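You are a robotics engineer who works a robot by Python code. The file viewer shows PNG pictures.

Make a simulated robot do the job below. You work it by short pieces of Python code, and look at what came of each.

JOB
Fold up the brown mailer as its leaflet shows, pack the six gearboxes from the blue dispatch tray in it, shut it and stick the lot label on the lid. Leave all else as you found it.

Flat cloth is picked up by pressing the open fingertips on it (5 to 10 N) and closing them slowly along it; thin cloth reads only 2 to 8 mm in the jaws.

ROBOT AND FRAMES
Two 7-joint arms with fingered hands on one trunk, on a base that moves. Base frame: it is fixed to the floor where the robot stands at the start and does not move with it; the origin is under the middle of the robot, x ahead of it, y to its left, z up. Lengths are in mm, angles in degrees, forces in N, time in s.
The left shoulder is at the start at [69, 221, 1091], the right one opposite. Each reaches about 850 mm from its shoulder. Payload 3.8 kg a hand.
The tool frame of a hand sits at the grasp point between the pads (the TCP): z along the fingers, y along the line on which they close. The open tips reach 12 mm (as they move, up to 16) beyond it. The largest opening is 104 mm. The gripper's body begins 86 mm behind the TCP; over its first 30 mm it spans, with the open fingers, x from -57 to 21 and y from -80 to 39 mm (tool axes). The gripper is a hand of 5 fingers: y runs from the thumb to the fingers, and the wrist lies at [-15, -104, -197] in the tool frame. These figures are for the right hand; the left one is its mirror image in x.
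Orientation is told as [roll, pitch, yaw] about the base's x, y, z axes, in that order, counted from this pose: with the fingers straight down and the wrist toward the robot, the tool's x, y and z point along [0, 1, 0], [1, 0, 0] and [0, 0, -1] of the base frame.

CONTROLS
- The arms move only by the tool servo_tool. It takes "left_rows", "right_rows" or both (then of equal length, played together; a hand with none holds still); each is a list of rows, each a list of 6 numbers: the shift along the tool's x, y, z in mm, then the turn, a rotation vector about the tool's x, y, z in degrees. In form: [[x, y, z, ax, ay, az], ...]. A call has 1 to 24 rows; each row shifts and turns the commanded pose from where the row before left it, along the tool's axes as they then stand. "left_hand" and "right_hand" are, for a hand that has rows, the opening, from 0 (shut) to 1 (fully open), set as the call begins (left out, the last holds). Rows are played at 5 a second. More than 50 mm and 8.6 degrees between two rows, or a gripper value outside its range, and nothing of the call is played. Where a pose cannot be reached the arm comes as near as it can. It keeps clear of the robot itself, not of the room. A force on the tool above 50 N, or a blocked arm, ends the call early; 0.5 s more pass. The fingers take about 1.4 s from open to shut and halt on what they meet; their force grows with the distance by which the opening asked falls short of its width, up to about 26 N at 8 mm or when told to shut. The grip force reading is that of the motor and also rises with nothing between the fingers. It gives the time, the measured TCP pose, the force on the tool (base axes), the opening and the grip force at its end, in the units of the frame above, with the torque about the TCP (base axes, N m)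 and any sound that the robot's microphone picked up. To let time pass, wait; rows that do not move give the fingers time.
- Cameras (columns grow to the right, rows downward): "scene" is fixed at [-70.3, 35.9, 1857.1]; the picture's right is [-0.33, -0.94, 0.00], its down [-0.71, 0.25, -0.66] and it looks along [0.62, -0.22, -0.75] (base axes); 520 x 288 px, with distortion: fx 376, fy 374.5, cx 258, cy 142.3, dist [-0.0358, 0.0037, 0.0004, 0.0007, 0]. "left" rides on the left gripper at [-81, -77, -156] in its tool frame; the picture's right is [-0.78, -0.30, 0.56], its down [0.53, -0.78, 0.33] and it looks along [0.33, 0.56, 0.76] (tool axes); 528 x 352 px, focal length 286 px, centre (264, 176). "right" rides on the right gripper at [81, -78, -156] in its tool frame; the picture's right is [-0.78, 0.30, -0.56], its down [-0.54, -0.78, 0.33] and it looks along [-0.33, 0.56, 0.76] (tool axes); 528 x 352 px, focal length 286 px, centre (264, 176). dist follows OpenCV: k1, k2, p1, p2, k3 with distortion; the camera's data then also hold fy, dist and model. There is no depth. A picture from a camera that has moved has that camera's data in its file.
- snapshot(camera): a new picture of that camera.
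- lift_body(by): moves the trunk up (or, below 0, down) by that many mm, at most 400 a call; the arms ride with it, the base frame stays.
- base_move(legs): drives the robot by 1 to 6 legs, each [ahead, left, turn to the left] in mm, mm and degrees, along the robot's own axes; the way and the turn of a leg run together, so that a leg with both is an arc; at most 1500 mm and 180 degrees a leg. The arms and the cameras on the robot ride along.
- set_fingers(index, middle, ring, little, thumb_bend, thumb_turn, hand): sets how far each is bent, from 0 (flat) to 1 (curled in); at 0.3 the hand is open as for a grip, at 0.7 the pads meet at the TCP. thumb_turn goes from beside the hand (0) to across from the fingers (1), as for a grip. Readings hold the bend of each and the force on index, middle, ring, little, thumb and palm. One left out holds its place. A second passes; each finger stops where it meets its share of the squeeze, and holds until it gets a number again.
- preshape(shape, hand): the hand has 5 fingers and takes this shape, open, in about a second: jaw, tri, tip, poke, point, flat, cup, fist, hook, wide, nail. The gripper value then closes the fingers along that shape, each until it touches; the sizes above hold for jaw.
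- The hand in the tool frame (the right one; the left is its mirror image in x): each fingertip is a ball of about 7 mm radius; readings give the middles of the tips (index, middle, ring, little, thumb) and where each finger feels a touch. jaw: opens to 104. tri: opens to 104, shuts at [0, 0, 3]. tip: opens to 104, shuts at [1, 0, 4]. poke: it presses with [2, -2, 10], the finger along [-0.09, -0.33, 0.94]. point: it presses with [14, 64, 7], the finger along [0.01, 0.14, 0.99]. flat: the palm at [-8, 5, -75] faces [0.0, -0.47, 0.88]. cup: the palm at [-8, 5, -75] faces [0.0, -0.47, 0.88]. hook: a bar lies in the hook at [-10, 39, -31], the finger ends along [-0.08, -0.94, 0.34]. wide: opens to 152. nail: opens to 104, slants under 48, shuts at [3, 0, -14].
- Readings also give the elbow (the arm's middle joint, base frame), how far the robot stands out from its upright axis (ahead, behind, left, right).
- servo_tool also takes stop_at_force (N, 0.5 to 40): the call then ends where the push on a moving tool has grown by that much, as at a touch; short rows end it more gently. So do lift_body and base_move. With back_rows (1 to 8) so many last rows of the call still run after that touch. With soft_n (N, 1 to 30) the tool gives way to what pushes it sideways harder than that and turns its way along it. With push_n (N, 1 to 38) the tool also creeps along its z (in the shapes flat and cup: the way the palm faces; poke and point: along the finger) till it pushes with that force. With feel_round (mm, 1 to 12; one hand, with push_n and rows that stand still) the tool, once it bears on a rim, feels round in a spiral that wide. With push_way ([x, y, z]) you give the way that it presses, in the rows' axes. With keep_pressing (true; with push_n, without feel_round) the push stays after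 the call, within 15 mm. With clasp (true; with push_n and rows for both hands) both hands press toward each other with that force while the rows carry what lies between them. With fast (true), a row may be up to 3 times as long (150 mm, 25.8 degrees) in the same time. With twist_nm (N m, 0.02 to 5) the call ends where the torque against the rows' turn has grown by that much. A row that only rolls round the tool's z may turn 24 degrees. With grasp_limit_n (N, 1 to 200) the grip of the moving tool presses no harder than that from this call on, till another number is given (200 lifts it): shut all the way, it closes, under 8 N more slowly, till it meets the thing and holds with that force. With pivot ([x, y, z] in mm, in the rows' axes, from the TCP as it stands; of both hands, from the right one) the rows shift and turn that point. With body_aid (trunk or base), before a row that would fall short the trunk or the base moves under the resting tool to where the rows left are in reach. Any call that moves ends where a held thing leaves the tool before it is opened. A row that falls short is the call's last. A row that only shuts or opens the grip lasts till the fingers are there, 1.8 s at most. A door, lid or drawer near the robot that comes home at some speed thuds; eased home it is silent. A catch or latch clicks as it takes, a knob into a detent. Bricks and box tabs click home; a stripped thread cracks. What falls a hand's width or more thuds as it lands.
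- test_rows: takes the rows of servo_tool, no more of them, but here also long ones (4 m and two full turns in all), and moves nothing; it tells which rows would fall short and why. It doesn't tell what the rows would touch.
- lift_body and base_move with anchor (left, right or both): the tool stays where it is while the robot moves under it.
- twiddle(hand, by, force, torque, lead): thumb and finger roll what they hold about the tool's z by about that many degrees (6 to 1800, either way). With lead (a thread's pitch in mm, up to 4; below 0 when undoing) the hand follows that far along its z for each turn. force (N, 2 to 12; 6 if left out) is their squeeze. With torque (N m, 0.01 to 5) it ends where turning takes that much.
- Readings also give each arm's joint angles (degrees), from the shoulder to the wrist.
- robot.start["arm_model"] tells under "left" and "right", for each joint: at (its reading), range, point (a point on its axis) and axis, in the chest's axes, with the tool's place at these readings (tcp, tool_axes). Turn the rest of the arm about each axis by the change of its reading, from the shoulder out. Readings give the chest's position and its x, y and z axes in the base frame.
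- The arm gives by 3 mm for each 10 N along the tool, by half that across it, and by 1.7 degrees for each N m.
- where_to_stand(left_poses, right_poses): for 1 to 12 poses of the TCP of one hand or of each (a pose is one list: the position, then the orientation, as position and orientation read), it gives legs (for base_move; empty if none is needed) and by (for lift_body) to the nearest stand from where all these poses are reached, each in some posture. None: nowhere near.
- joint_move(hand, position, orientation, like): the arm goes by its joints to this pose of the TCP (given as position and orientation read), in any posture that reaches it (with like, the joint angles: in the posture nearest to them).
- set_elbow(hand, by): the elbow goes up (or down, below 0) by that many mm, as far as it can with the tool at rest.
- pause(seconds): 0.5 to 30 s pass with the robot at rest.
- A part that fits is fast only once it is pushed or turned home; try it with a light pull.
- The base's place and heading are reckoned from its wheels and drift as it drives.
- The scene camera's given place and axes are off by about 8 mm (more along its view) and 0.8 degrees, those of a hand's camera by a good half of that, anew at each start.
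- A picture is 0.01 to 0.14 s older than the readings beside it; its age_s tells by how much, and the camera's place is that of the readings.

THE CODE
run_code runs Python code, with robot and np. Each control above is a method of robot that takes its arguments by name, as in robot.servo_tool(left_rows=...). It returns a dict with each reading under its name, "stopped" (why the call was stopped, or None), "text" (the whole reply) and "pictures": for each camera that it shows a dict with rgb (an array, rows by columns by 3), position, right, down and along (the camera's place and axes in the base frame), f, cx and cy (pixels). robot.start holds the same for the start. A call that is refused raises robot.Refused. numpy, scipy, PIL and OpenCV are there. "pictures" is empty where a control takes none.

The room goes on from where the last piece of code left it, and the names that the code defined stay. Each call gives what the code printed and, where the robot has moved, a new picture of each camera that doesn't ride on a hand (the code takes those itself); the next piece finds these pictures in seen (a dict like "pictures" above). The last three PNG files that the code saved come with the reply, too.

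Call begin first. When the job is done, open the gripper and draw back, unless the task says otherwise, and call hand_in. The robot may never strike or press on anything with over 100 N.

Request:
begin()

```text
The code runs in /workdir/runs/start0.
time_s: 0.0
left_position: [470.2, -12.8, 1033.9]
left_orientation: [0.0, 0.0, -0.1]
left_force: [0.4, 0.2, -0.2]
left_torque: [0.03, 0.0, -0.01]
left_width: 103.7
left_gripper_force: 0.0
left_shape: jaw
left_bend: [0.3, 0.3, 0.3, 0.3, 0.3, 0.97]
left_finger forces: [0.1, 0.0, 0.0, 0.0, 0.1, 0.1]
left_fingertips: [[-6.3, 57.6, 3.1], [10.6, 58.5, 3.9], [27.6, 60.7, 0.0], [43.2, 57.2, -19.0], [-0.2, -59.3, 1.8]]
left_joint angles: [94.2, 18.0, -58.7, 112.4, 52.8, -115.2, 73.8]
left_elbow: [356.4, 288.1, 1067.0]
right_position: [385.9, -357.0, 1053.7]
right_orientation: [0.0, 0.0, -0.1]
right_force: [0.1, -0.9, 0.0]
right_torque: [-0.02, -0.01, 0.02]
right_width: 103.6
right_gripper_force: 0.1
right_shape: jaw
right_bend: [0.3, 0.3, 0.3, 0.3, 0.3, 0.97]
right_finger forces: [0.0, 0.1, 0.0, 0.0, 0.0, 0.0]
right_fingertips: [[5.8, 57.9, 3.2], [-11.0, 59.2, 4.3], [-27.8, 59.1, 0.3], [-43.2, 56.5, -18.9], [-0.2, -58.7, 1.5]]
right_joint angles: [57.6, 129.2, -25.7, 132.5, -66.5, 55.5, -157.1]
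right_elbow: [-36.7, -453.1, 1230.1]
trunk travel left (down, up): [-175.0, 281.0]
robot x, y, heading: [2.5, 0.9, -0.0]
stands out: [547.0, 376.0, 353.0, 532.0]
chest position: [30.6, -0.7, 1100.3]
chest axes: [[0.9785, 0.0, -0.2061], [0.0, 1.0, 0.0001], [0.2061, -0.0001, 0.9785]]
at 0 s; pictures: scene
```

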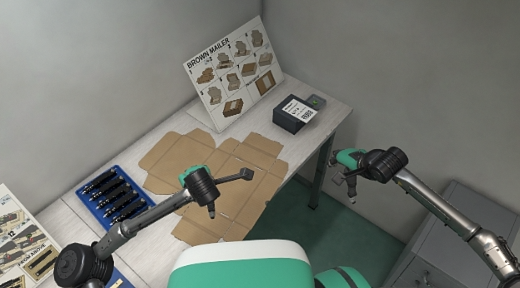

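```python
from PIL import Image
import json
print(robot.start.keys())
print(json.dumps(robot.start['arm_model'], default=lambda o: o.tolist() if hasattr(o,'tolist') else str(o)))
def snap(cam, name=None, scale=2):
    r = robot.snapshot(camera=cam)
    p = r['pictures'][cam]
    im = Image.fromarray(np.asarray(p['rgb']).astype(np.uint8))
    im.resize((im.width*scale, im.height*scale), Image.LANCZOS).save(name or f'{cam}.png')
    return p
ps=snap('scene',scale=3); pl=snap('left'); pr=snap('right')
for p in (ps,pl,pr): print({k:v for k,v in p.items() if k!='rgb'})
```

```text
dict_keys(['stopped', 'text', 'time_s', 'left_position', 'left_orientation', 'left_force', 'left_torque', 'left_width', 'left_gripper_force', 'left_shape', 'left_bend', 'left_finger forces', 'left_fingertips', 'left_joint angles', 'left_elbow', 'right_position', 'right_orientation', 'right_force', 'right_torque', 'right_width', 'right_gripper_force', 'right_shape', 'right_bend', 'right_finger forces', 'right_fingertips', 'right_joint angles', 'right_elbow', 'trunk travel left (down, up)', 'robot x, y, heading', 'stands out', 'chest position', 'chest axes', 'pictures', 'arm_model'])
{"left": {"at": [94.22, 18.03, -58.71, 112.42, 52.78, -115.17, 73.78], "range": [[-66.0, 170.0], [-23.0, 147.0], [-147.0, 147.0], [2.0, 144.0], [-164.0, 164.0], [-115.0, 115.0], [-172.0, 172.0]], "point": [[39.7, 152.2, 0.2], [39.7, 221.2, 0.2], [122.8, 248.3, 6.3], [323.3, 287.5, 36.6], [335.7, 195.6, 93.9], [301.5, 1.8, 198.7], [342.9, 1.8, 162.6]], "axis": [[0.0, -1.0, 0.0001], [-0.0738, 0.0001, 0.9973], [-0.9483, -0.3095, -0.0701], [0.2233, -0.4939, -0.8403], [0.1534, 0.8692, -0.4701], [-0.6314, -0.2798, -0.7232], [-0.7532, -0.0006, 0.6578]], "slides": [false, false, false, false, false, false, false], "tcp": [444.3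, -13.1, 27.2], "tool_axes": [[-0.0007, 1.0, 0.0], [0.9786, 0.0007, 0.2056], [0.2056, 0.0002, -0.9786]]}, "right": {"at": [57.57, 129.19, -25.66, 132.47, -66.47, 55.53, -157.1], "range": [[-66.0, 170.0], [-23.0, 147.0], [-147.0, 147.0], [2.0, 144.0], [-164.0, 164.0], [-115.0, 115.0], [-172.0, 172.0]], "point": [[39.7, -152.0, 0.2], [39.7, -221.0, 0.2], [-7.0, -288.9, 29.9], [-93.4, -455.4, 116.4], [7.4, -444.1, 156.3], [213.8, -372.4, 200.9], [255.3, -372.3, 164.8]], "axis": [[0.0, -1.0, 0.0001], [-0.536, -0.0001, -0.8442], [-0.5334, -0.775, 0.3388], [-0.3577, 0.5697, 0.74], [0.9256, 0.3215, 0.1999], [-0.2565, 0.9209, -0.2934], [0.7534, 0.0003, -0.6576]], "slides": [false, false, false, false, false, false, false], "tcp": [356.7, -357.3, 29.4], "tool_axes": [[-0.0007, 1.0, -0.0003], [0.9786, 0.0007, 0.206], [0.206, -0.0001, -0.9786]]}}
{'position': array([ -70.3,   35.9, 1857.1]), 'right': array([-0.3328, -0.943 ,  0.    ]), 'down': array([-0.7112,  0.251 , -0.6566]), 'along': array([ 0.6192, -0.2185, -0.7542]), 'f': 376.0, 'cx': 258.0, 'cy': 142.3, 'fy': 374.5, 'dist': array([-0.0358,  0.0037,  0.0004,  0.0007,  0.    ]), 'model': 'radial', 'age_s': 0.072}
{'position': array([ 393.7,  -94.8, 1189.7]), 'right': array([-0.2953, -0.7773, -0.5554]), 'down': array([-0.778 ,  0.5332, -0.3325]), 'along': array([ 0.5546,  0.3339, -0.7621]), 'f': 286.4, 'cx': 264.0, 'cy': 176.0, 'age_s': 0.049}
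{'position': array([ 308.7, -276.3, 1211.4]), 'right': array([ 0.2964, -0.777 ,  0.5553]), 'down': array([-0.7763, -0.5348, -0.3339]), 'along': array([ 0.5564, -0.3321, -0.7617]), 'f': 286.4, 'cx': 264.0, 'cy': 176.0, 'age_s': 0.035}
at 0 s; pictures: scene.png, left.png, right.png
```

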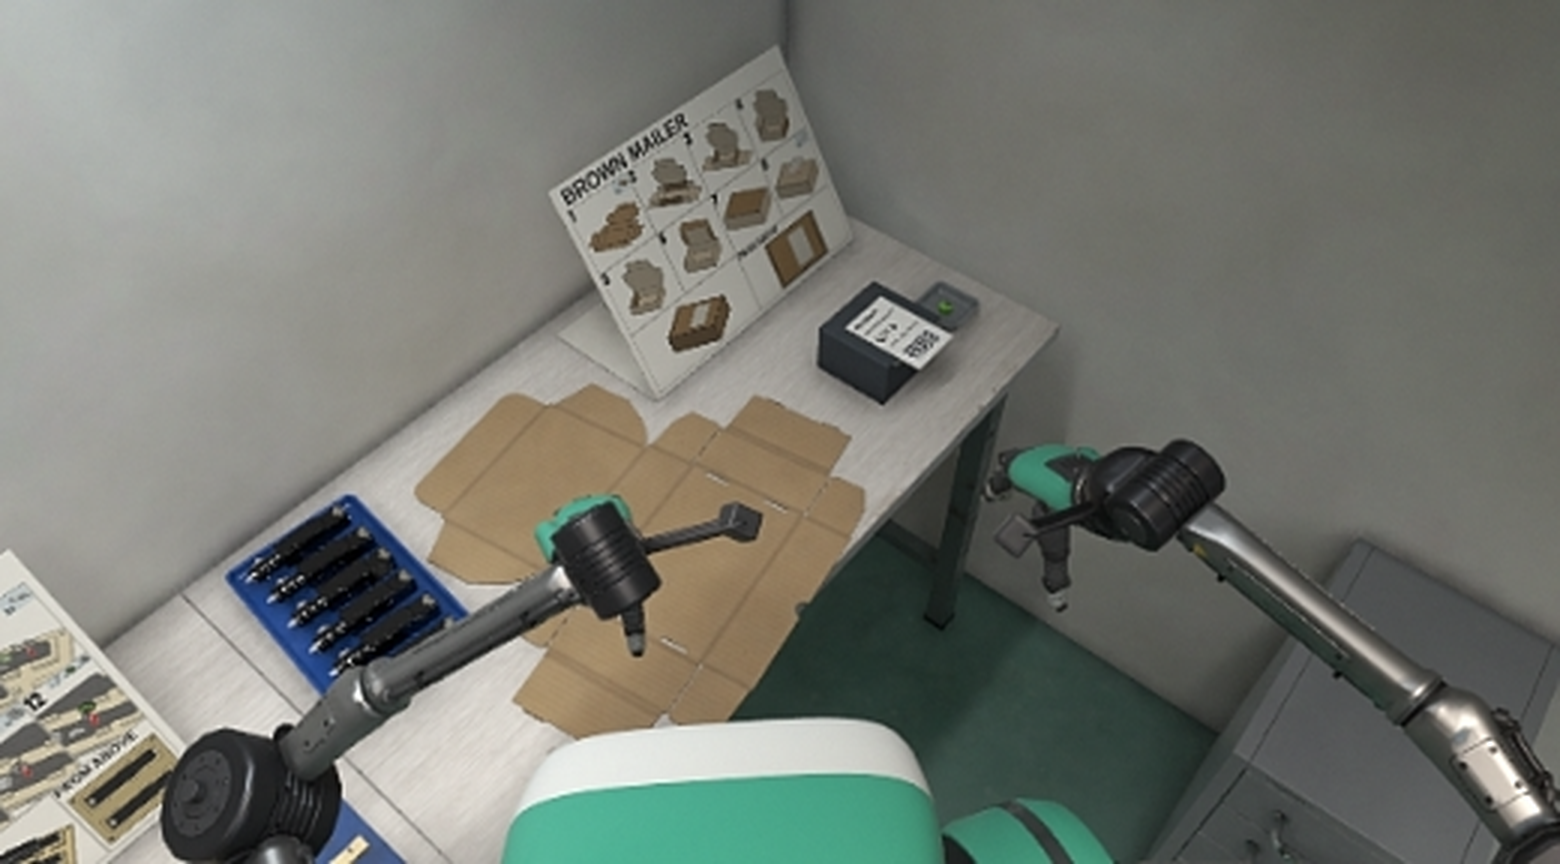

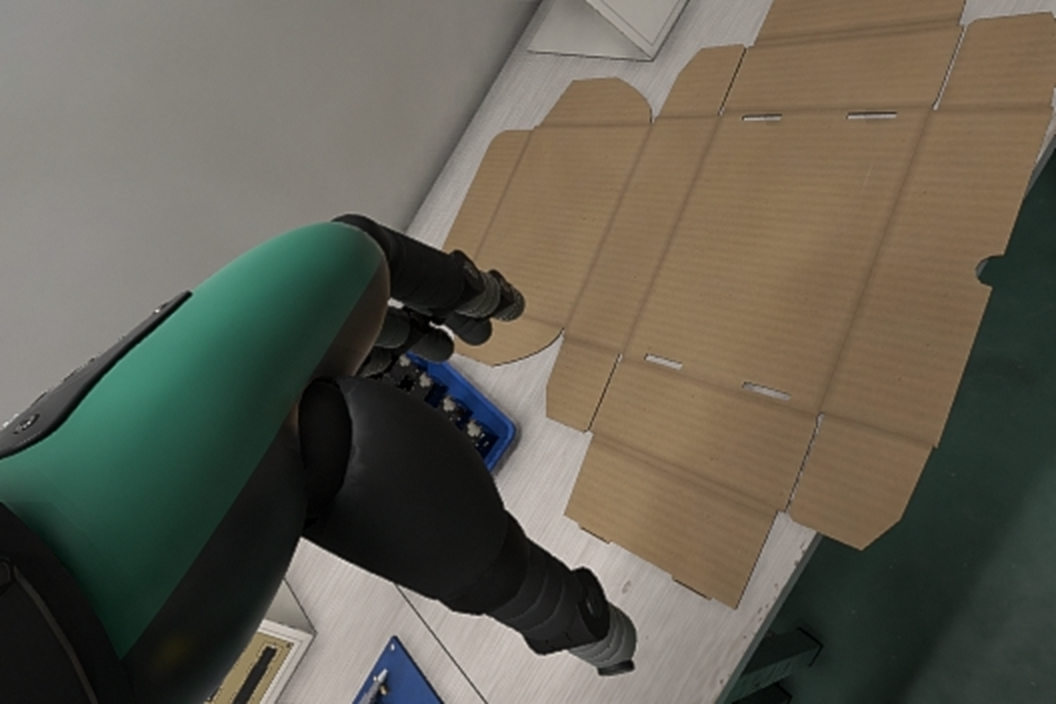

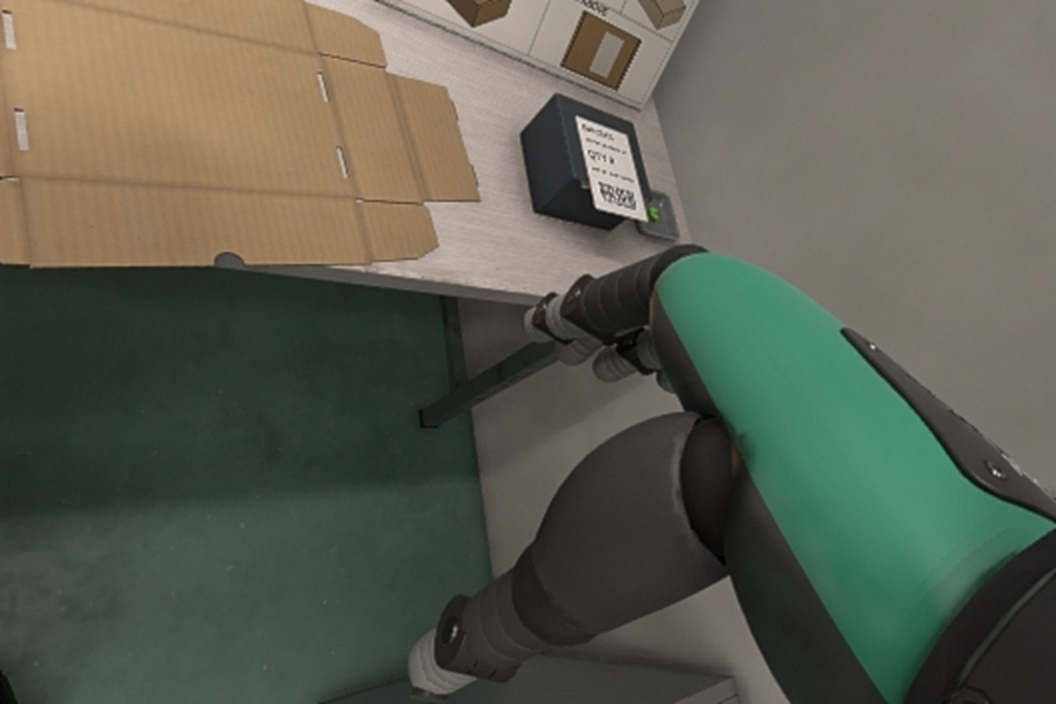

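```python
import cv2
from scipy.spatial.transform import Rotation as Rot
np.set_printoptions(precision=1, suppress=True, linewidth=160)
R0 = np.array([[0,1,0],[1,0,0],[0,0,-1.]]).T
def rpy2R(o): return Rot.from_euler('xyz', o, degrees=True).as_matrix()@R0
def R2rpy(R): return Rot.from_matrix(R@R0.T).as_euler('xyz', degrees=True)
def ray(p,u,v):
    fy=p.get('fy',p['f'])
    if 'dist' in p:
        K=np.array([[p['f'],0,p['cx']],[0,fy,p['cy']],[0,0,1.]])
        x,y=cv2.undistortPoints(np.array([[[u,v]]],float),K,np.array(p['dist'],float))[0,0]
    else:
        x,y=(u-p['cx'])/p['f'],(v-p['cy'])/fy
    d=np.array(p['along'])+x*np.array(p['right'])+y*np.array(p['down'])
    return np.array(p['position'],float), d/np.linalg.norm(d)
def proj(p,X):
    X=np.atleast_2d(np.array(X,float))-np.array(p['position'])
    z=X@np.array(p['along']); x=X@np.array(p['right'])/z; y=X@np.array(p['down'])/z
    if 'dist' in p:
        k1,k2,p1,p2,k3=p['dist']; r2=x*x+y*y; f=1+k1*r2+k2*r2*r2+k3*r2**3
        x,y=x*f+2*p1*x*y+p2*(r2+2*x*x), y*f+p1*(r2+2*y*y)+2*p2*x*y
    return np.stack([p['cx']+p['f']*x,p['cy']+p.get('fy',p['f'])*y],1)
def tri(obs):
    A=np.zeros((3,3));b=np.zeros(3);rs=[]
    for p,u,v in obs:
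        o,d=ray(p,u,v);M=np.eye(3)-np.outer(d,d);A+=M;b+=M@o;rs.append((o,M))
    X=np.linalg.solve(A,b)
    return X,[round(float(np.linalg.norm(M@(X-o))),1) for o,M in rs]
def onz(p,u,v,z):
    o,d=ray(p,u,v);return o+d*(z-o[2])/d[2]
for (a,b) in [((762,117),(323,86)),((872,116),(342,162)),((664,361),(10,30)),((766,391),(21,130))]:
    print(tri([(pl,a[0]/2,a[1]/2),(pr,b[0]/2,b[1]/2)]))
print(tri([(ps,716/3,479/3),(pr,323/2,86/2)]),tri([(ps,775/3,506/3),(pr,342/2,162/2)]))
```

```text
(array([ 715. , -181.2,  816.6]), [6.3, 6.3])
(array([ 660.1, -230.4,  813.6]), [6.1, 6.1])
(array([585.4, -27.1, 811.4]), [6.4, 6.4])
(array([529.5, -75.1, 807.7]), [6.6, 6.6])
(array([ 742.4, -176.1,  789.6]), [6.9, 6.9]) (array([ 677.4, -228.9,  794.1]), [6.7, 6.7])
at 0 s; pictures: none, as the robot has not moved
```

```python
def topview(p,z,x0,x1,y0,y1,res=1.0,ang=0,grid=50,org=(0,0)):
    # image up = +x', left = +y' in frame rotated by ang
    xs=np.arange(x1,x0,-res); ys=np.arange(y1,y0,-res)
    XX,YY=np.meshgrid(xs,ys,indexing='ij')
    c,s=np.cos(np.radians(ang)),np.sin(np.radians(ang))
    P=np.stack([org[0]+c*XX-s*YY,org[1]+s*XX+c*YY,np.full_like(XX,z)],-1).reshape(-1,3)
    uv=proj(p,P); dep=(P-np.array(p['position']))@np.array(p['along']); uv[dep<=0]=-1000
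    uv=uv.reshape(XX.shape+(2,)).astype(np.float32)
    im=cv2.remap(np.asarray(p['rgb']).astype(np.uint8),uv[...,0],uv[...,1],cv2.INTER_CUBIC)
    im=np.ascontiguousarray(im)
    if grid:
        ov=im.copy()
        for x in np.arange(np.ceil(x0/grid)*grid,x1,grid):
            r=int(round((x1-x)/res)); cv2.line(ov,(0,r),(im.shape[1],r),(0,255,255),1); cv2.putText(im,str(int(x)),(2,r-2),0,0.4,(255,0,0),1);cv2.putText(ov,str(int(x)),(2,r-2),0,0.4,(255,0,0),1)
        for y in np.arange(np.ceil(y0/grid)*grid,y1,grid):
            r=int(round((y1-y)/res)); cv2.line(ov,(r,0),(r,im.shape[0]),(0,255,255),1); cv2.putText(im,str(int(y)),(r+2,12),0,0.4,(255,0,0),1);cv2.putText(ov,str(int(y)),(r+2,12),0,0.4,(255,0,0),1)
        im=cv2.addWeighted(im,0.75,ov,0.25,0)
    return im
def save(im,name): Image.fromarray(np.asarray(im).astype(np.uint8)).save(name)
save(topview(ps,800,-200,1500,-1100,900,res=1.6,grid=100),'a.png')
save(topview(pl,805,200,1200,-500,500,res=1.0,grid=100),'b.png')
```

```text
at 0 s; pictures: a.png, b.png
```

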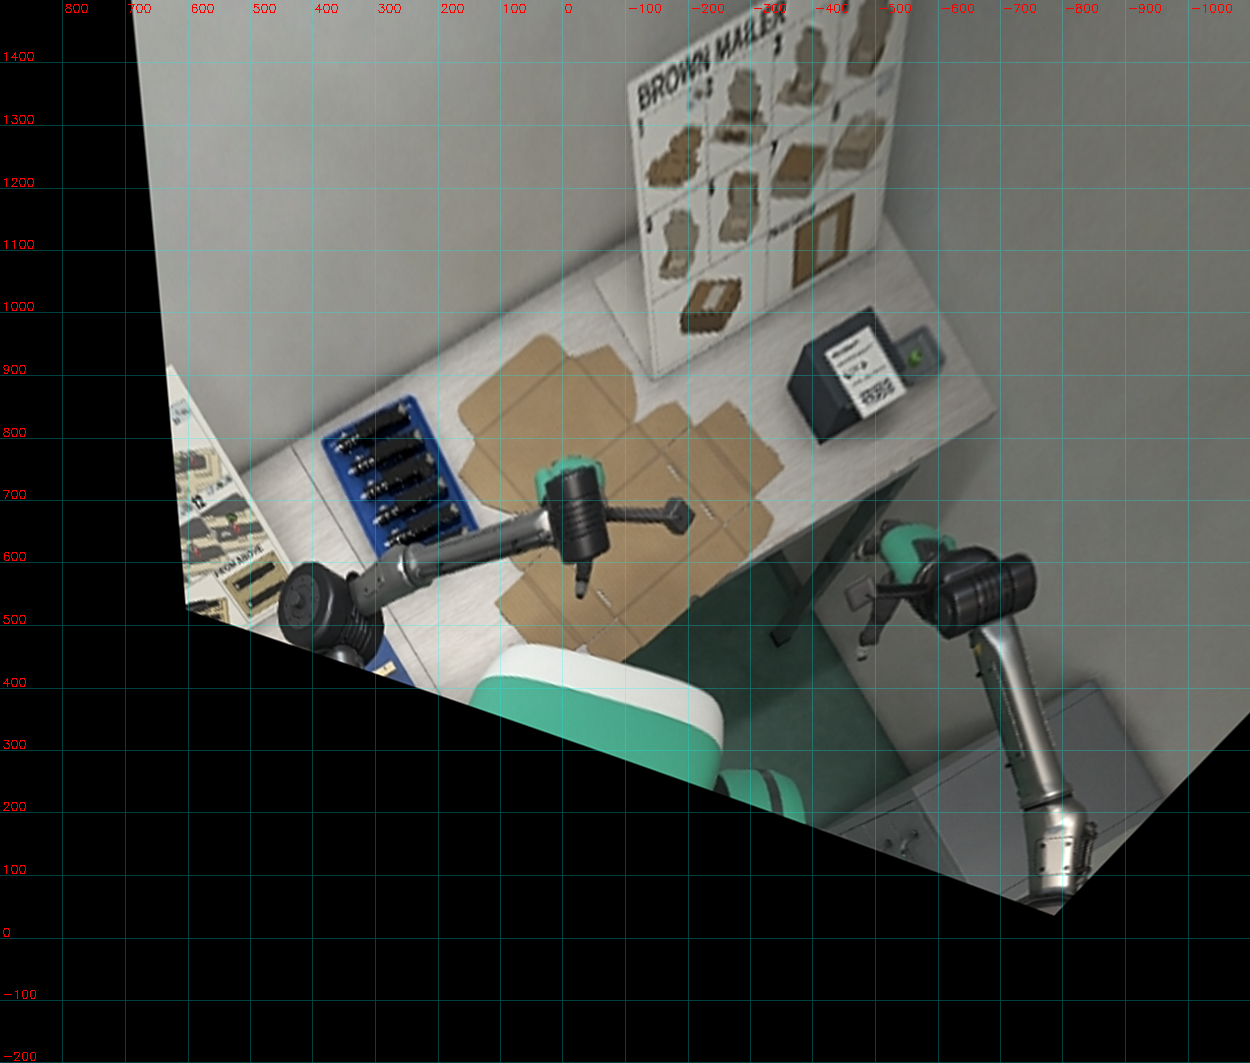

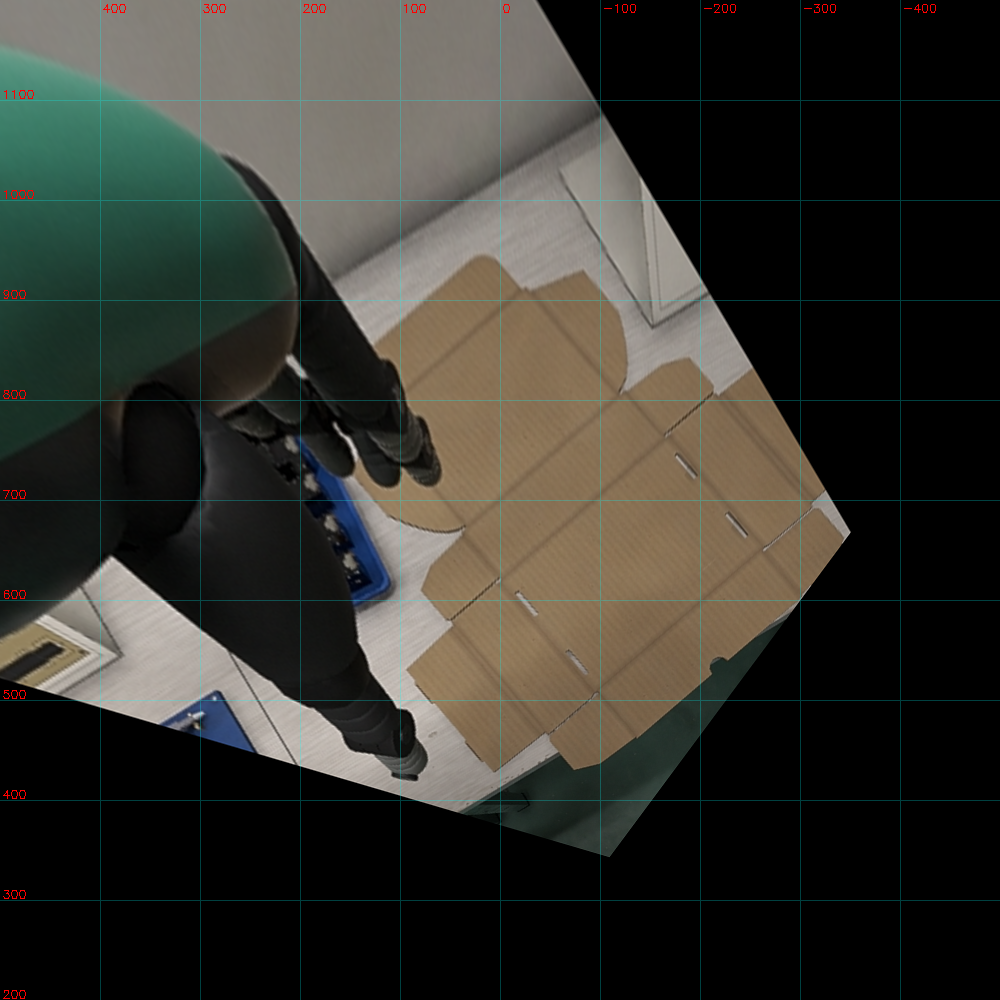

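```python
from scipy.spatial.transform import Slerp
S={'last':robot.start}
CAM={'left':dict(p=np.array([-81,-77,-156.])),'right':dict(p=np.array([81,-78,-156.]))}
for h,p in (('left',pl),('right',pr)):
    R=rpy2R(robot.start[h+'_orientation']);t=np.array(robot.start[h+'_position'])
    CAM[h]['p']=R.T@(p['position']-t)
    M=R.T@np.stack([p['right'],p['down'],p['along']],1)
    u,_,vt=np.linalg.svd(M);CAM[h]['R']=u@vt
print(CAM)
def upd(r):
    S['last']=r;return r
def pose(h):
    r=S['last'];return np.array(r[h+'_position'],float),rpy2R(r[h+'_orientation'])
def rows_between(p0,Ra,p1,Rb,step=40,astep=7.5,n=None):
    rv=Rot.from_matrix(Ra.T@Rb).as_rotvec()
    if n is None: n=max(1,int(np.ceil(max(np.linalg.norm(p1-p0)/step,np.degrees(np.linalg.norm(rv))/astep))))
    rows=[];R=Ra.copy();d=(p1-p0)/n;dR=Rot.from_rotvec(rv/n).as_matrix()
    for i in range(n):
        rows.append(list(R.T@d)+list(np.degrees(rv/n)));R=R@dR
    return [[float(x) for x in r] for r in rows]
def brief(r,hs=('left','right')):
    s=f"t={r.get('time_s')} stop={r.get('stopped')}"
    for h in hs:
        if h+'_position' in r: s+=f"\n {h}: p={r[h+'_position']} o={r[h+'_orientation']} F={r[h+'_force']} w={r[h+'_width']} g={r[h+'_gripper_force']} ff={r[h+'_finger forces']}"
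    print(s)
def lookpose(h,campos,target,up=(0,0,1),roll=0):
    a=np.array(target,float)-np.array(campos,float);a/=np.linalg.norm(a)
    r=np.cross(a,up);r/=np.linalg.norm(r);d=np.cross(a,r)
    Rc=np.stack([r,d,a],1)@Rot.from_euler('z',roll,degrees=True).as_matrix()
    R=Rc@CAM[h]['R'].T
    return np.array(campos)-R@CAM[h]['p'],R
print(tri([(ps,850/3,243/3),(pr,641/2,110/2)]), tri([(ps,657/3,400/3),(pl,652/2,60/2)]))
for u,v in [(550,190),(778,45)]: print(ray(ps,u/3,v/3))
p,R=lookpose('right',[650,-420,1200],[1020,-280,960]);print(p,R2rpy(R))
p0,Ra=pose('right')
r=robot.test_rows(right_rows=rows_between(p0,Ra,p,R));print(r['text'])
```

```text
{'left': {'p': array([ -82.1,  -76.4, -155.8]), 'R': array([[-0.8,  0.5,  0.3],
       [-0.3, -0.8,  0.6],
       [ 0.6,  0.3,  0.8]])}, 'right': {'p': array([  80.6,  -77.3, -157.7]), 'R': array([[-0.8, -0.5, -0.3],
       [ 0.3, -0.8,  0.6],
       [-0.6,  0.3,  0.8]])}}
(array([1130.3, -505.3,  767.4]), [3.2, 3.2]) (array([ 926.3, -155.4,  760.9]), [3.3, 3.3])
(array([ -70.3,   35.9, 1857.1]), array([ 0.8, -0.1, -0.6]))
(array([ -70.3,   35.9, 1857.1]), array([ 0.8, -0.3, -0.5]))
[ 783.7 -367.3 1070.8] [ 42.8 -22.    2. ]
right hand would fall short: row 7, 8, 9, 10 (row 7: joint 1, 7 at its end (1 is at the shoulder); short by 29.0 mm and 4.0 degrees; no clear posture reaches the last pose from here; it does with the base 100.0 mm ahead and 0.0 to the left; it does with the tool turned by [8.0, -22.0, -19.0] degrees about the base axes; with body_aid the robot looks for a place from which the rows are in reach)
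right fingertips at the last pose, as now bent (base frame): [[836.0, -358.0, 1095.0], [842.0, -370.0, 1084.0], [845.0, -385.0, 1076.0], [843.0, -409.0, 1079.0], [729.0, -367.0, 1048.0]]
at 0 s; pictures: scene
```

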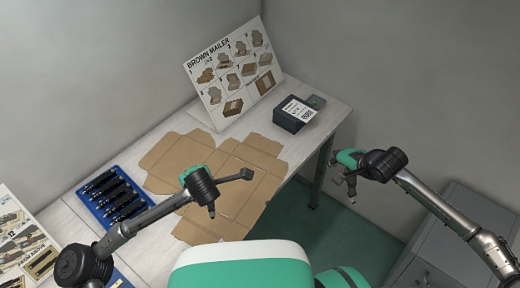

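```python
def goto(h,p,R=None,step=40,astep=7.5,test=True,hand=None,quiet=False,**kw):
    p0,Ra=pose(h)
    if R is None: R=Ra
    R=np.array(R,float)
    if R.shape==(3,): R=rpy2R(R)
    p=Ra@np.zeros(3)+np.array(p,float)
    rows=rows_between(p0,Ra,p,R,step,astep)
    if test:
        t=robot.test_rows(**{h+'_rows':rows_between(p0,Ra,p,R,step,astep,n=min(24,len(rows)))})['text']
        if 'would fall short' in t:
            print('NOT MOVED:',t);return None
    for i in range(0,len(rows),24):
        a={h+'_rows':rows[i:i+24]}
        if hand is not None:a[h+'_hand']=hand
        r=upd(robot.servo_tool(**a,**kw))
        if r['stopped']:break
    if not quiet: brief(r,(h,))
    return r
p0,Ra=pose('right')
for p,o in [([680,-380,1150],[10,-25,10]),([650,-380,1150],[0,-25,15]),([700,-400,1100],[15,-35,5])]:
    R=rpy2R(o);c=dict(position=np.array(p)+R@CAM['right']['p'],f=286.4,cx=264,cy=176);M=R@CAM['right']['R'];c.update(right=M[:,0],down=M[:,1],along=M[:,2])
    print(c['position'],proj(c,[[900,-150,790],[1110,-505,790],[1000,-70,1100],[1210,-420,1100]]))
    print(robot.test_rows(right_rows=rows_between(p0,Ra,np.array(p,float),R))['text'])
```

```text
[ 531.5 -353.4 1270.7] [[ 97.5 211.7]
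 [274.4 242.6]
 [140.3  32.7]
 [321.4 118. ]]
right hand would fall short: row 7, 8 (row 7: joint 1, 7 at its end (1 is at the shoulder); short by 16.0 mm and 2.0 degrees; another posture of the arm reaches the last pose; with body_aid the robot looks for a place from which the rows are in reach)
right fingertips at the last pose, as now bent (base frame): [[731.0, -364.0, 1173.0], [736.0, -380.0, 1170.0], [739.0, -397.0, 1171.0], [734.0, -416.0, 1185.0], [627.0, -389.0, 1124.0]]
[ 497.1 -337.6 1260.2] [[ 87.  180.9]
 [253.7 235.2]
 [158.1  12.4]
 [315.4 122.8]]
right hand would fall short: row 7, 8 (row 7: joint 7 at its end (1 is at the shoulder); short by 19.0 mm and 2.0 degrees; another posture of the arm reaches the last pose; with body_aid the robot looks for a place from which the rows are in reach)
right fingertips at the last pose, as now bent (base frame): [[699.0, -360.0, 1173.0], [705.0, -376.0, 1172.0], [708.0, -393.0, 1176.0], [702.0, -410.0, 1192.0], [598.0, -393.0, 1124.0]]
[ 534.7 -377.3 1197.5] [[ 62.  241.6]
 [266.5 260.8]
 [103.7  40.5]
 [299.  122.8]]
right hand would fall short: row 8, 9 (row 8: joint 7 at its end (1 is at the shoulder); short by 13.0 mm and 2.0 degrees; another posture of the arm reaches the last pose; with body_aid the robot looks for a place from which the rows are in reach)
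right fingertips at the last pose, as now bent (base frame): [[747.0, -389.0, 1133.0], [752.0, -404.0, 1129.0], [754.0, -422.0, 1129.0], [746.0, -442.0, 1139.0], [652.0, -403.0, 1065.0]]
at 0 s; pictures: scene
```

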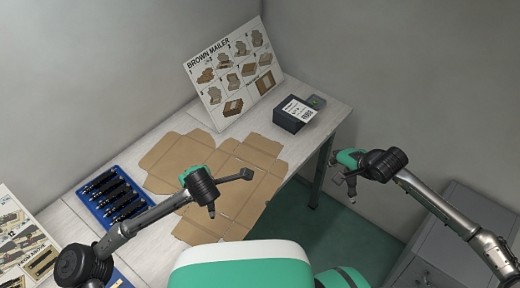

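```python
TA=31.7
def Rz(a): return Rot.from_euler('z',a,degrees=True).as_matrix()
def toT(X): return np.array(X,float)@Rz(TA)
for n,(u,v,z) in dict(wall1=(890,530,0),wall2=(1215,733,0),leg=(935,630,0),tabFR=(1058,328,795),tabF=(858,530,795),tabB=(100,640,795),tabB2=(580,295,795)).items(): print(n,toT(onz(ps,u/3,v/3,z)))
for z in (500,600,700,800):
    print(z,[toT(onz(ps,u/3,v/3,z)) for u,v in [(1362,540),(1235,755),(1559,645),(1330,863)]])
AM=robot.start['arm_model']
def fk_chest(h,q):
    m=AM[h];Rr=np.eye(3);t=np.zeros(3);pts=[];axs=[]
    for i in range(7):
        a=np.array(m['axis'][i],float);a/=np.linalg.norm(a);p=np.array(m['point'][i],float)
        pts.append(Rr@p+t);axs.append(Rr@a)
        Ri=Rot.from_rotvec(a*np.radians(q[i]-m['at'][i])).as_matrix()
        t=t+Rr@(p-Ri@p);Rr=Rr@Ri
    return Rr@np.array(m['tcp'])+t,Rr@np.array(m['tool_axes']).T,np.array(pts),np.array(axs)
def chest():
    r=S['last'];return np.array(r['chest position'],float),np.array(r['chest axes'],float).T
def fk(h,q,ch=None):
    c,Rc=ch or chest();p,R,pts,axs=fk_chest(h,q);return Rc@p+c,Rc@R,pts@Rc.T+c,axs@Rc.T
for h in('left','right'):
    p,R,pts,_=fk(h,robot.start[h+'_joint angles']);print(p,R2rpy(R));print(pts)
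    p,R,pts,ax=fk_chest(h,[0]*7);print(p,R.round(2).tolist(),pts,ax.round(2).tolist())
```

```text
wall1 [  616.8 -1122.5     0. ]
wall2 [  -89.3 -1119.4     0. ]
leg [ 416.5 -984.6    0. ]
tabFR [  351.6 -1033.    795. ]
tabF [ 364.1 -589.9  795. ]
tabB [916.1  46.1 795. ]
tabB2 [ 903.3 -673.4  795. ]
500 [array([ -116.2, -1224.8,   500. ]), array([-109.6, -787.4,  500. ]), array([ -397.8, -1221.6,   500. ]), array([-258.9, -728.3,  500. ])]
600 [array([ -110.6, -1129.6,   600. ]), array([-104.6, -724.4,  600. ]), array([ -371.5, -1126.6,   600. ]), array([-242.8, -669.6,  600. ])]
700 [array([ -105.1, -1034.4,   700. ]), array([ -99.5, -661.4,  700. ]), array([ -345.2, -1031.6,   700. ]), array([-226.8, -611. ,  700. ])]
800 [array([ -99.6, -939.1,  800. ]), array([ -94.5, -598.4,  800. ]), array([-318.9, -936.6,  800. ]), array([-210.7, -552.4,  800. ])]
[ 470.8  -13.9 1035.2] [0.  0.1 0.1]
[[  69.5  151.5 1092.3]
 [  69.5  220.5 1092.3]
 [ 152.1  247.6 1081.1]
 [ 354.5  286.6 1069.4]
 [ 378.5  194.8 1122.9]
 [ 366.6    1.  1232.6]
 [ 399.6    1.  1188.7]]
[   4.7  206.2 -840.1] [[0.0, 0.8, -0.6], [1.0, -0.0, 0.0], [-0.0, -0.6, -0.8]] [[  39.7  152.2    0.2]
 [  39.7  221.2    0.2]
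 [  39.7  221.2  -87.4]
 [  69.4  221.2 -291.8]
 [  39.8  221.2 -396.7]
 [  39.8  221.1 -619.7]
 [  39.9  221.2 -674.6]] [[0.0, -1.0, 0.0], [1.0, 0.0, 0.0], [-0.0, 0.0, 1.0], [-0.0, -1.0, 0.0], [-0.0, 0.0, 1.0], [-0.0, -1.0, 0.0], [-0.0, 0.0, 1.0]]
[ 385.7 -358.  1055.4] [-0. -0.  0.]
[[  69.5 -152.7 1092.3]
 [  69.5 -221.7 1092.3]
 [  29.9 -289.6 1131. ]
 [ -36.9 -456.1 1233.4]
 [  70.  -444.8 1251.6]
 [ 281.1 -373.1 1252.6]
 [ 314.3 -373.  1208.8]]
[   4.5 -206.1 -840.2] [[-0.0, 0.8, -0.6], [1.0, -0.0, 0.0], [-0.0, -0.6, -0.8]] [[  39.7 -152.     0.2]
 [  39.7 -221.     0.2]
 [  39.8 -221.   -87.4]
 [  69.4 -221.1 -291.8]
 [  39.9 -221.  -396.7]
 [  39.9 -221.  -619.7]
 [  39.8 -221.1 -674.7]] [[0.0, -1.0, 0.0], [-1.0, -0.0, -0.0], [0.0, -0.0, -1.0], [0.0, -1.0, 0.0], [0.0, -0.0, -1.0], [-0.0, -1.0, 0.0], [0.0, -0.0, -1.0]]
at 0 s; pictures: none, as the robot has not moved
```

```python
from scipy.optimize import least_squares
def ik(h,p,R,q0=None,ch=None,n=12,seed=0,margin=3):
    rg=np.array(AM[h]['range']);lo=rg[:,0]+margin;hi=rg[:,1]-margin;rs=np.random.RandomState(seed);out=[]
    ch=ch or chest();p=np.array(p,float)
    R=np.array(R,float)
    if R.shape==(3,):R=rpy2R(R)
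    def f(q,qr):
        pp,RR,_,_=fk(h,q,ch)
        return np.r_[pp-p,np.degrees(Rot.from_matrix(RR@R.T).as_rotvec())*4,(q-qr)*0.01]
    for i in range(n):
        qs=np.clip(q0,lo+.1,hi-.1) if (q0 is not None and i==0) else lo+(hi-lo)*(0.15+0.7*rs.rand(7))
        qr=qs if (q0 is not None and i==0) else (lo+hi)/2
        s=least_squares(f,qs,bounds=(lo,hi),args=(qr,),max_nfev=40)
        e=np.linalg.norm(s.fun[:6])
        if e<3 and not any(np.abs(s.x-o[1]).max()<15 for o in out): out.append((float(np.min(np.minimum(s.x-rg[:,0],rg[:,1]-s.x))),s.x,fk(h,s.x,ch)[2][3]))
    return sorted(out,key=lambda o:-o[0])
import time
t=time.time()
for p,o in [([680,-380,1150],[10,-25,10]),([700,-400,1100],[15,-35,5]),([386,-357,1054],[0,0,0])]:
    for s in ik('right',p,o,n=8):print(p,s)
print(time.time()-t)
```

```text
[680, -380, 1150] (42.94267147167868, array([ 87.1,  51. , -26.8,  71.3,  73.1, -72.1,  -3.2]), array([ 263.8, -440.4, 1068.3]))
[680, -380, 1150] (32.87808645834616, array([ 82. ,  39.2,  -7.1,  71.3,  57.3, -82.1,  -8. ]), array([ 294.5, -403.4, 1042.1]))
[680, -380, 1150] (18.16022671139916, array([ 86.4,  13.8,  25. ,  71.3,  21.5, -96.8, -25.7]), array([ 347.1, -303.6, 1043.2]))
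[680, -380, 1150] (11.359179011579872, array([121.3, -11.6,  85.1,  71.3, 135.9,  89.1, 116.7]), array([ 344. , -191.6, 1191.7]))
[680, -380, 1150] (10.840752097963048, array([-19.9, 126.5,  32.1,  71.3, -33.8,  35.8, 161.2]), array([ 189.1, -447. , 1237.5]))
[700, -400, 1100] (62.23272517352904, array([ 70.4,  55.8, -21.2,  76.2,  79.5, -52.8,  -5.5]), array([ 231.5, -457.2, 1025.6]))
[700, -400, 1100] (51.304040456124795, array([ 66.3,  43.3,  -3. ,  76.2,  65.6, -63.7,  -9.5]), array([ 260.4, -420.9,  992.1]))
[700, -400, 1100] (29.838430251618632, array([ 75.3,  12. ,  32.1,  76.2,  29.2, -85.2, -29.7]), array([ 333.2, -298. ,  988.5]))
[700, -400, 1100] (13.844906762895407, array([126.6,  -9.2, 106. ,  76.3, 137.4,  79. , 101. ]), array([ 338.9, -203.3, 1207.2]))
[700, -400, 1100] (3.0009701770315758, array([ -17.2,  144. ,   -5.4,   76.2, -117.7,  -29.3,  -89.2]), array([ 209.2, -395.6, 1283.1]))
[700, -400, 1100] (3.0000000010644214, array([ 122.8,   70. , -101. ,   76.2,  -62.1,   29.2,  169. ]), array([ 190.1, -486.2, 1132.6]))
[386, -357, 1054] (11.28932791828089, array([  60.6,  125.3,  -26.8,  132.7,  -70. ,   58.9, -155. ]), array([ -31.6, -467.8, 1216.3]))
[386, -357, 1054] (3.000000000023121, array([  27.3,   63.6,   31.9,  132.7,   76.5, -112. ,   28. ]), array([ 124.5, -490.3,  987.4]))
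1.5904817581176758
at 0 s; pictures: none, as the robot has not moved
```

```python
r=upd(robot.joint_move(hand='right',position=[700,-400,1100],orientation=[15,-35,5],like=[70.4,55.8,-21.2,76.2,79.5,-52.8,-5.5]));brief(r);print(r['right_joint angles'])
VIEWS=[]
def look(h,name=None,scale=2,crop=None):
    r=upd(robot.snapshot(camera=h)) if False else robot.snapshot(camera=h)
    p=dict(r['pictures'][h]);p['cam']=h
    if h!='scene' and h+'_position' in r: p['tcp']=np.array(r[h+'_position'],float);p['R']=rpy2R(r[h+'_orientation'])
    VIEWS.append(p);p['id']=len(VIEWS)-1
    im=Image.fromarray(np.asarray(p['rgb']).astype(np.uint8))
    if crop: im=im.crop(crop)
    im.resize((int(im.width*scale),int(im.height*scale)),Image.LANCZOS).save(name or f'{h}.png')
    return p
v=look('right',scale=3);print(v.keys())
```

```text
t=4.1 stop=None
 left: p=[470.1, -12.8, 1033.8] o=[0.0, 0.1, -0.1] F=[-0.8, 0.4, 0.6] w=103.7 g=0.0 ff=[0.0, 0.0, 0.0, 0.1, 0.0, 0.0]
 right: p=[699.6, -400.5, 1100.7] o=[15.3, -35.0, 4.8] F=[0.1, -0.3, 0.6] w=103.8 g=0.2 ff=[0.1, 0.1, 0.1, 0.1, 0.0, 0.0]
[92.7, 68.1, -60.5, 75.8, 100.2, -38.1, -5.7]
dict_keys(['position', 'right', 'down', 'along', 'f', 'cx', 'cy', 'age_s', 'rgb', 'cam', 'id'])
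at 4 s; pictures: scene, right.png
```

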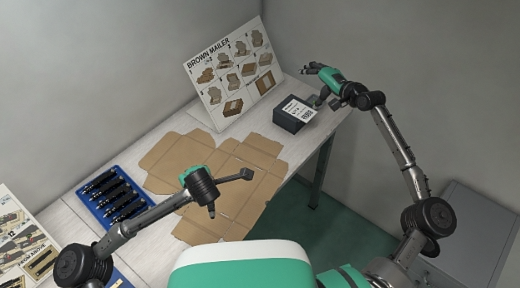

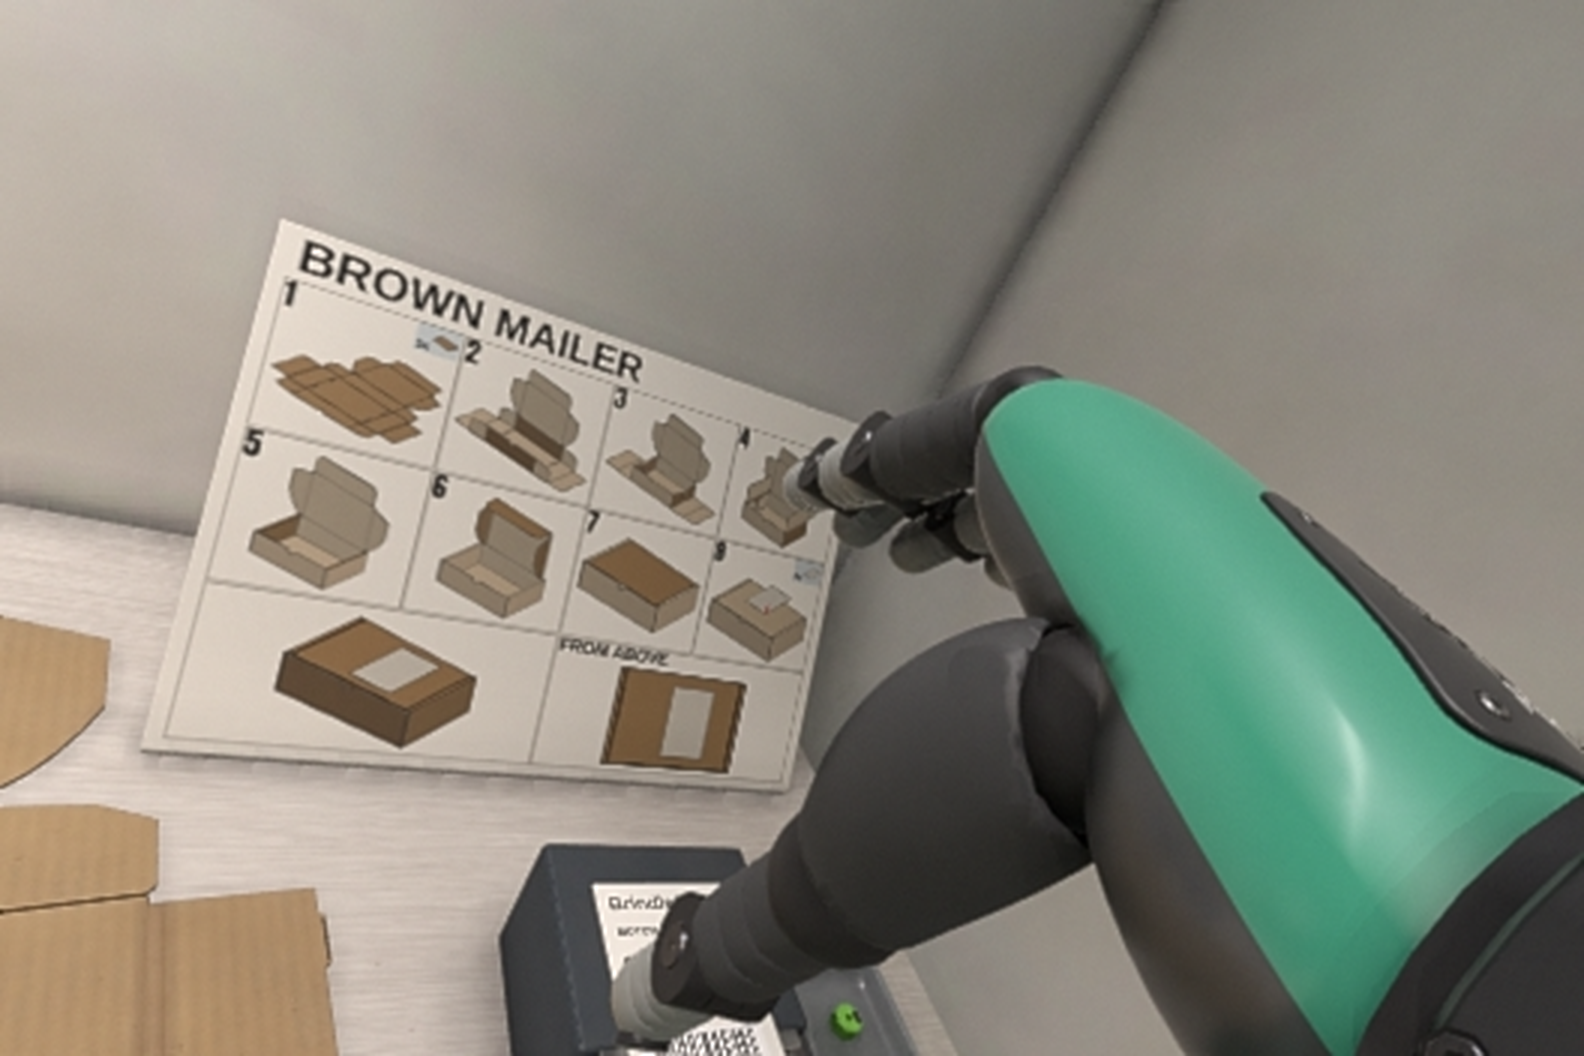

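```python
print(r['stands out'])
r=upd(robot.lift_body(by=200));brief(r)
for k in ['chest position','chest axes','trunk travel left (down, up)','stands out','left_joint angles','right_joint angles','robot x, y, heading']:print(k,r[k])
for p,o in [([450,-230,1100],[0,-20,10]),([450,-200,900],[0,0,0]),([500,-150,830],[0,0,45]),([500,-150,830],[0,0,90])]:
    for s in ik('right',p,o,n=8)[:3]:print(p,o,s)
```

```text
[766.0, 376.0, 353.0, 541.0]
t=7.1 stop=None
 left: p=[471.8, -12.8, 1232.6] o=[-0.1, 0.2, 0.2] F=[0.3, -0.5, 0.1] w=103.7 g=0.0 ff=[0.1, 0.0, 0.0, 0.0, 0.0, 0.1]
 right: p=[700.3, -399.9, 1297.9] o=[15.3, -35.0, 4.8] F=[0.3, 0.6, 0.5] w=103.8 g=0.1 ff=[0.0, 0.0, 0.1, 0.1, 0.0, 0.0]
chest position [-24.4, -1.4, 1305.4]
chest axes [[0.9998, 0.0, -0.019], [0.0, 1.0, 0.0001], [0.019, -0.0001, 0.9998]]
trunk travel left (down, up) [-375.0, 81.0]
stands out [766.0, 376.0, 353.0, 539.0]
left_joint angles [73.1, 11.4, -50.2, 103.1, 37.0, -114.9, 59.1]
right_joint angles [68.9, 45.6, -24.8, 58.8, 77.9, -51.7, -15.4]
robot x, y, heading [2.5, 0.9, -0.0]
[450, -230, 1100] [0, -20, 10] (7.021669729554816, array([  30.2,   83.2,  -39.4,  137. , -148.2,   49.1, -119.7]), array([  61.3, -510.1, 1269.5]))
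[450, -230, 1100] [0, -20, 10] (7.013750795086821, array([  3. ,  10.3,   8.1, 137. ,  21.1, -82.6,  -4.5]), array([  54.4, -278.8, 1019.4]))
[450, -230, 1100] [0, -20, 10] (7.004137490951905, array([  2.1,  63.6,  -6.5, 137. ,  33.1, -59.3,  40.8]), array([  47.2, -482.6, 1172.7]))
[450, -200, 900] [0, 0, 0] (30.397123583366167, array([ -1.1,  13. ,  -8.6, 113.6,   4.7, -72.9,  13.5]), array([  33.5, -283.9, 1018.4]))
[450, -200, 900] [0, 0, 0] (30.393875886262492, array([  7. ,  36.9, -26.1, 113.6,  14.6, -69.1,  37.1]), array([  66.8, -387.4, 1067.6]))
[450, -200, 900] [0, 0, 0] (22.841142891729234, array([  88.4,   55.2, -124.2,  113.6,   26.7,  -49.7,   91.9]), array([ 201.3, -448. , 1279.6]))
[500, -150, 830] [0, 0, 45] (56.388475285075145, array([ 25.4,  33.4, -39.7,  82.8,  54.4, -49.4, -23.1]), array([ 140.7, -367.3, 1082.5]))
[500, -150, 830] [0, 0, 45] (29.864355533385165, array([ 13.8,   6.9,  -5.1,  82.8,  33. , -67.4, -44.8]), array([ 108.2, -254.7, 1028.3]))
[500, -150, 830] [0, 0, 45] (13.81099181887572, array([  26.9,   34.9,  -42.6,   82.8, -124.3,   47.9,  158.2]), array([ 144.2, -372.9, 1088.3]))
[500, -150, 830] [0, 0, 90] (55.4376651559204, array([ 55.8,  33.1, -77.7,  57.4, -71. ,  57.5,  96.2]), array([ 231.6, -357.7, 1159.7]))
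[500, -150, 830] [0, 0, 90] (41.220553193455416, array([ 38.4,  23.3, -37.9,  57.4,  76.1, -73.8, -83. ]), array([ 201.1, -321.4, 1100.2]))
[500, -150, 830] [0, 0, 90] (29.102864783876697, array([ 32.1,   9.4,  -9.9,  57.4,  50.2, -85.9, -89.2]), array([ 189.1, -265.4, 1072.2]))
at 7 s; pictures: scene
```

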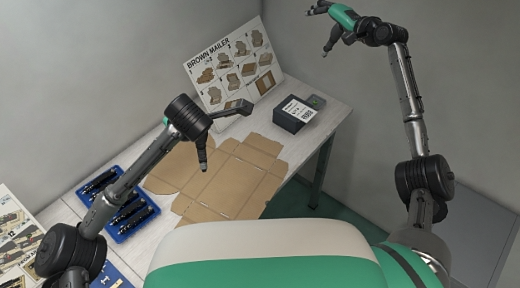

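```python
q=ik('right',[490,-200,1100],[0,-20,0],q0=np.array([15,25,-15,120,20,-75,10.]),n=1);print(q)
r=upd(robot.joint_move(hand='right',position=[490,-200,1100],orientation=[0,-20,0],like=list(map(float,q[0][1]))));brief(r)
r=upd(robot.joint_move(hand='left',position=[490,200,1100],orientation=[0,-20,0],like=list(map(float,q[0][1]))));brief(r)
def info():
    r=S['last']
    for k in ['chest position','trunk travel left (down, up)','stands out','left_joint angles','right_joint angles','left_elbow','right_elbow','robot x, y, heading']:print(' ',k,r[k])
info()
v=look('left');v=look('right')
```

```text
[(13.298969171371738, array([ 11.9,  22.5,  -9.6, 130.7,   8.2, -81. ,  21.8]), array([  94.9, -329.5, 1043.4]))]
t=9.6 stop=None
 left: p=[471.2, -14.2, 1234.2] o=[-0.1, 0.2, 0.2] F=[-0.3, -0.5, -1.1] w=103.7 g=0.1 ff=[0.0, 0.0, 0.0, 0.1, 0.1, 0.1]
 right: p=[490.2, -199.5, 1099.9] o=[-0.2, -20.1, 0.2] F=[1.2, 0.6, 0.1] w=103.8 g=0.0 ff=[0.1, 0.0, 0.1, 0.0, 0.0, 0.0]
t=11.8 stop=None
 left: p=[490.6, 200.2, 1099.5] o=[0.1, -20.3, 0.1] F=[-0.3, -0.8, 0.8] w=103.7 g=0.2 ff=[0.0, 0.0, 0.0, 0.0, 0.0, 0.0]
 right: p=[490.6, -199.7, 1100.1] o=[-0.2, -19.9, 0.2] F=[0.0, -0.2, 0.9] w=103.8 g=0.2 ff=[0.0, 0.0, 0.0, 0.0, 0.1, 0.1]
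  chest position [-23.8, 0.2, 1305.1]
  trunk travel left (down, up) [-375.0, 81.0]
  stands out [558.0, 376.0, 516.0, 517.0]
  left_joint angles [22.6, 50.3, -26.0, 130.9, 18.2, -74.8, 48.0]
  right_joint angles [23.3, 50.7, -26.5, 130.7, 19.1, -74.9, 48.0]
  left_elbow [109.0, 435.0, 1129.8]
  right_elbow [112.4, -440.1, 1130.7]
  robot x, y, heading [2.5, 0.9, -0.0]
at 12 s; pictures: scene, left.png, right.png
```

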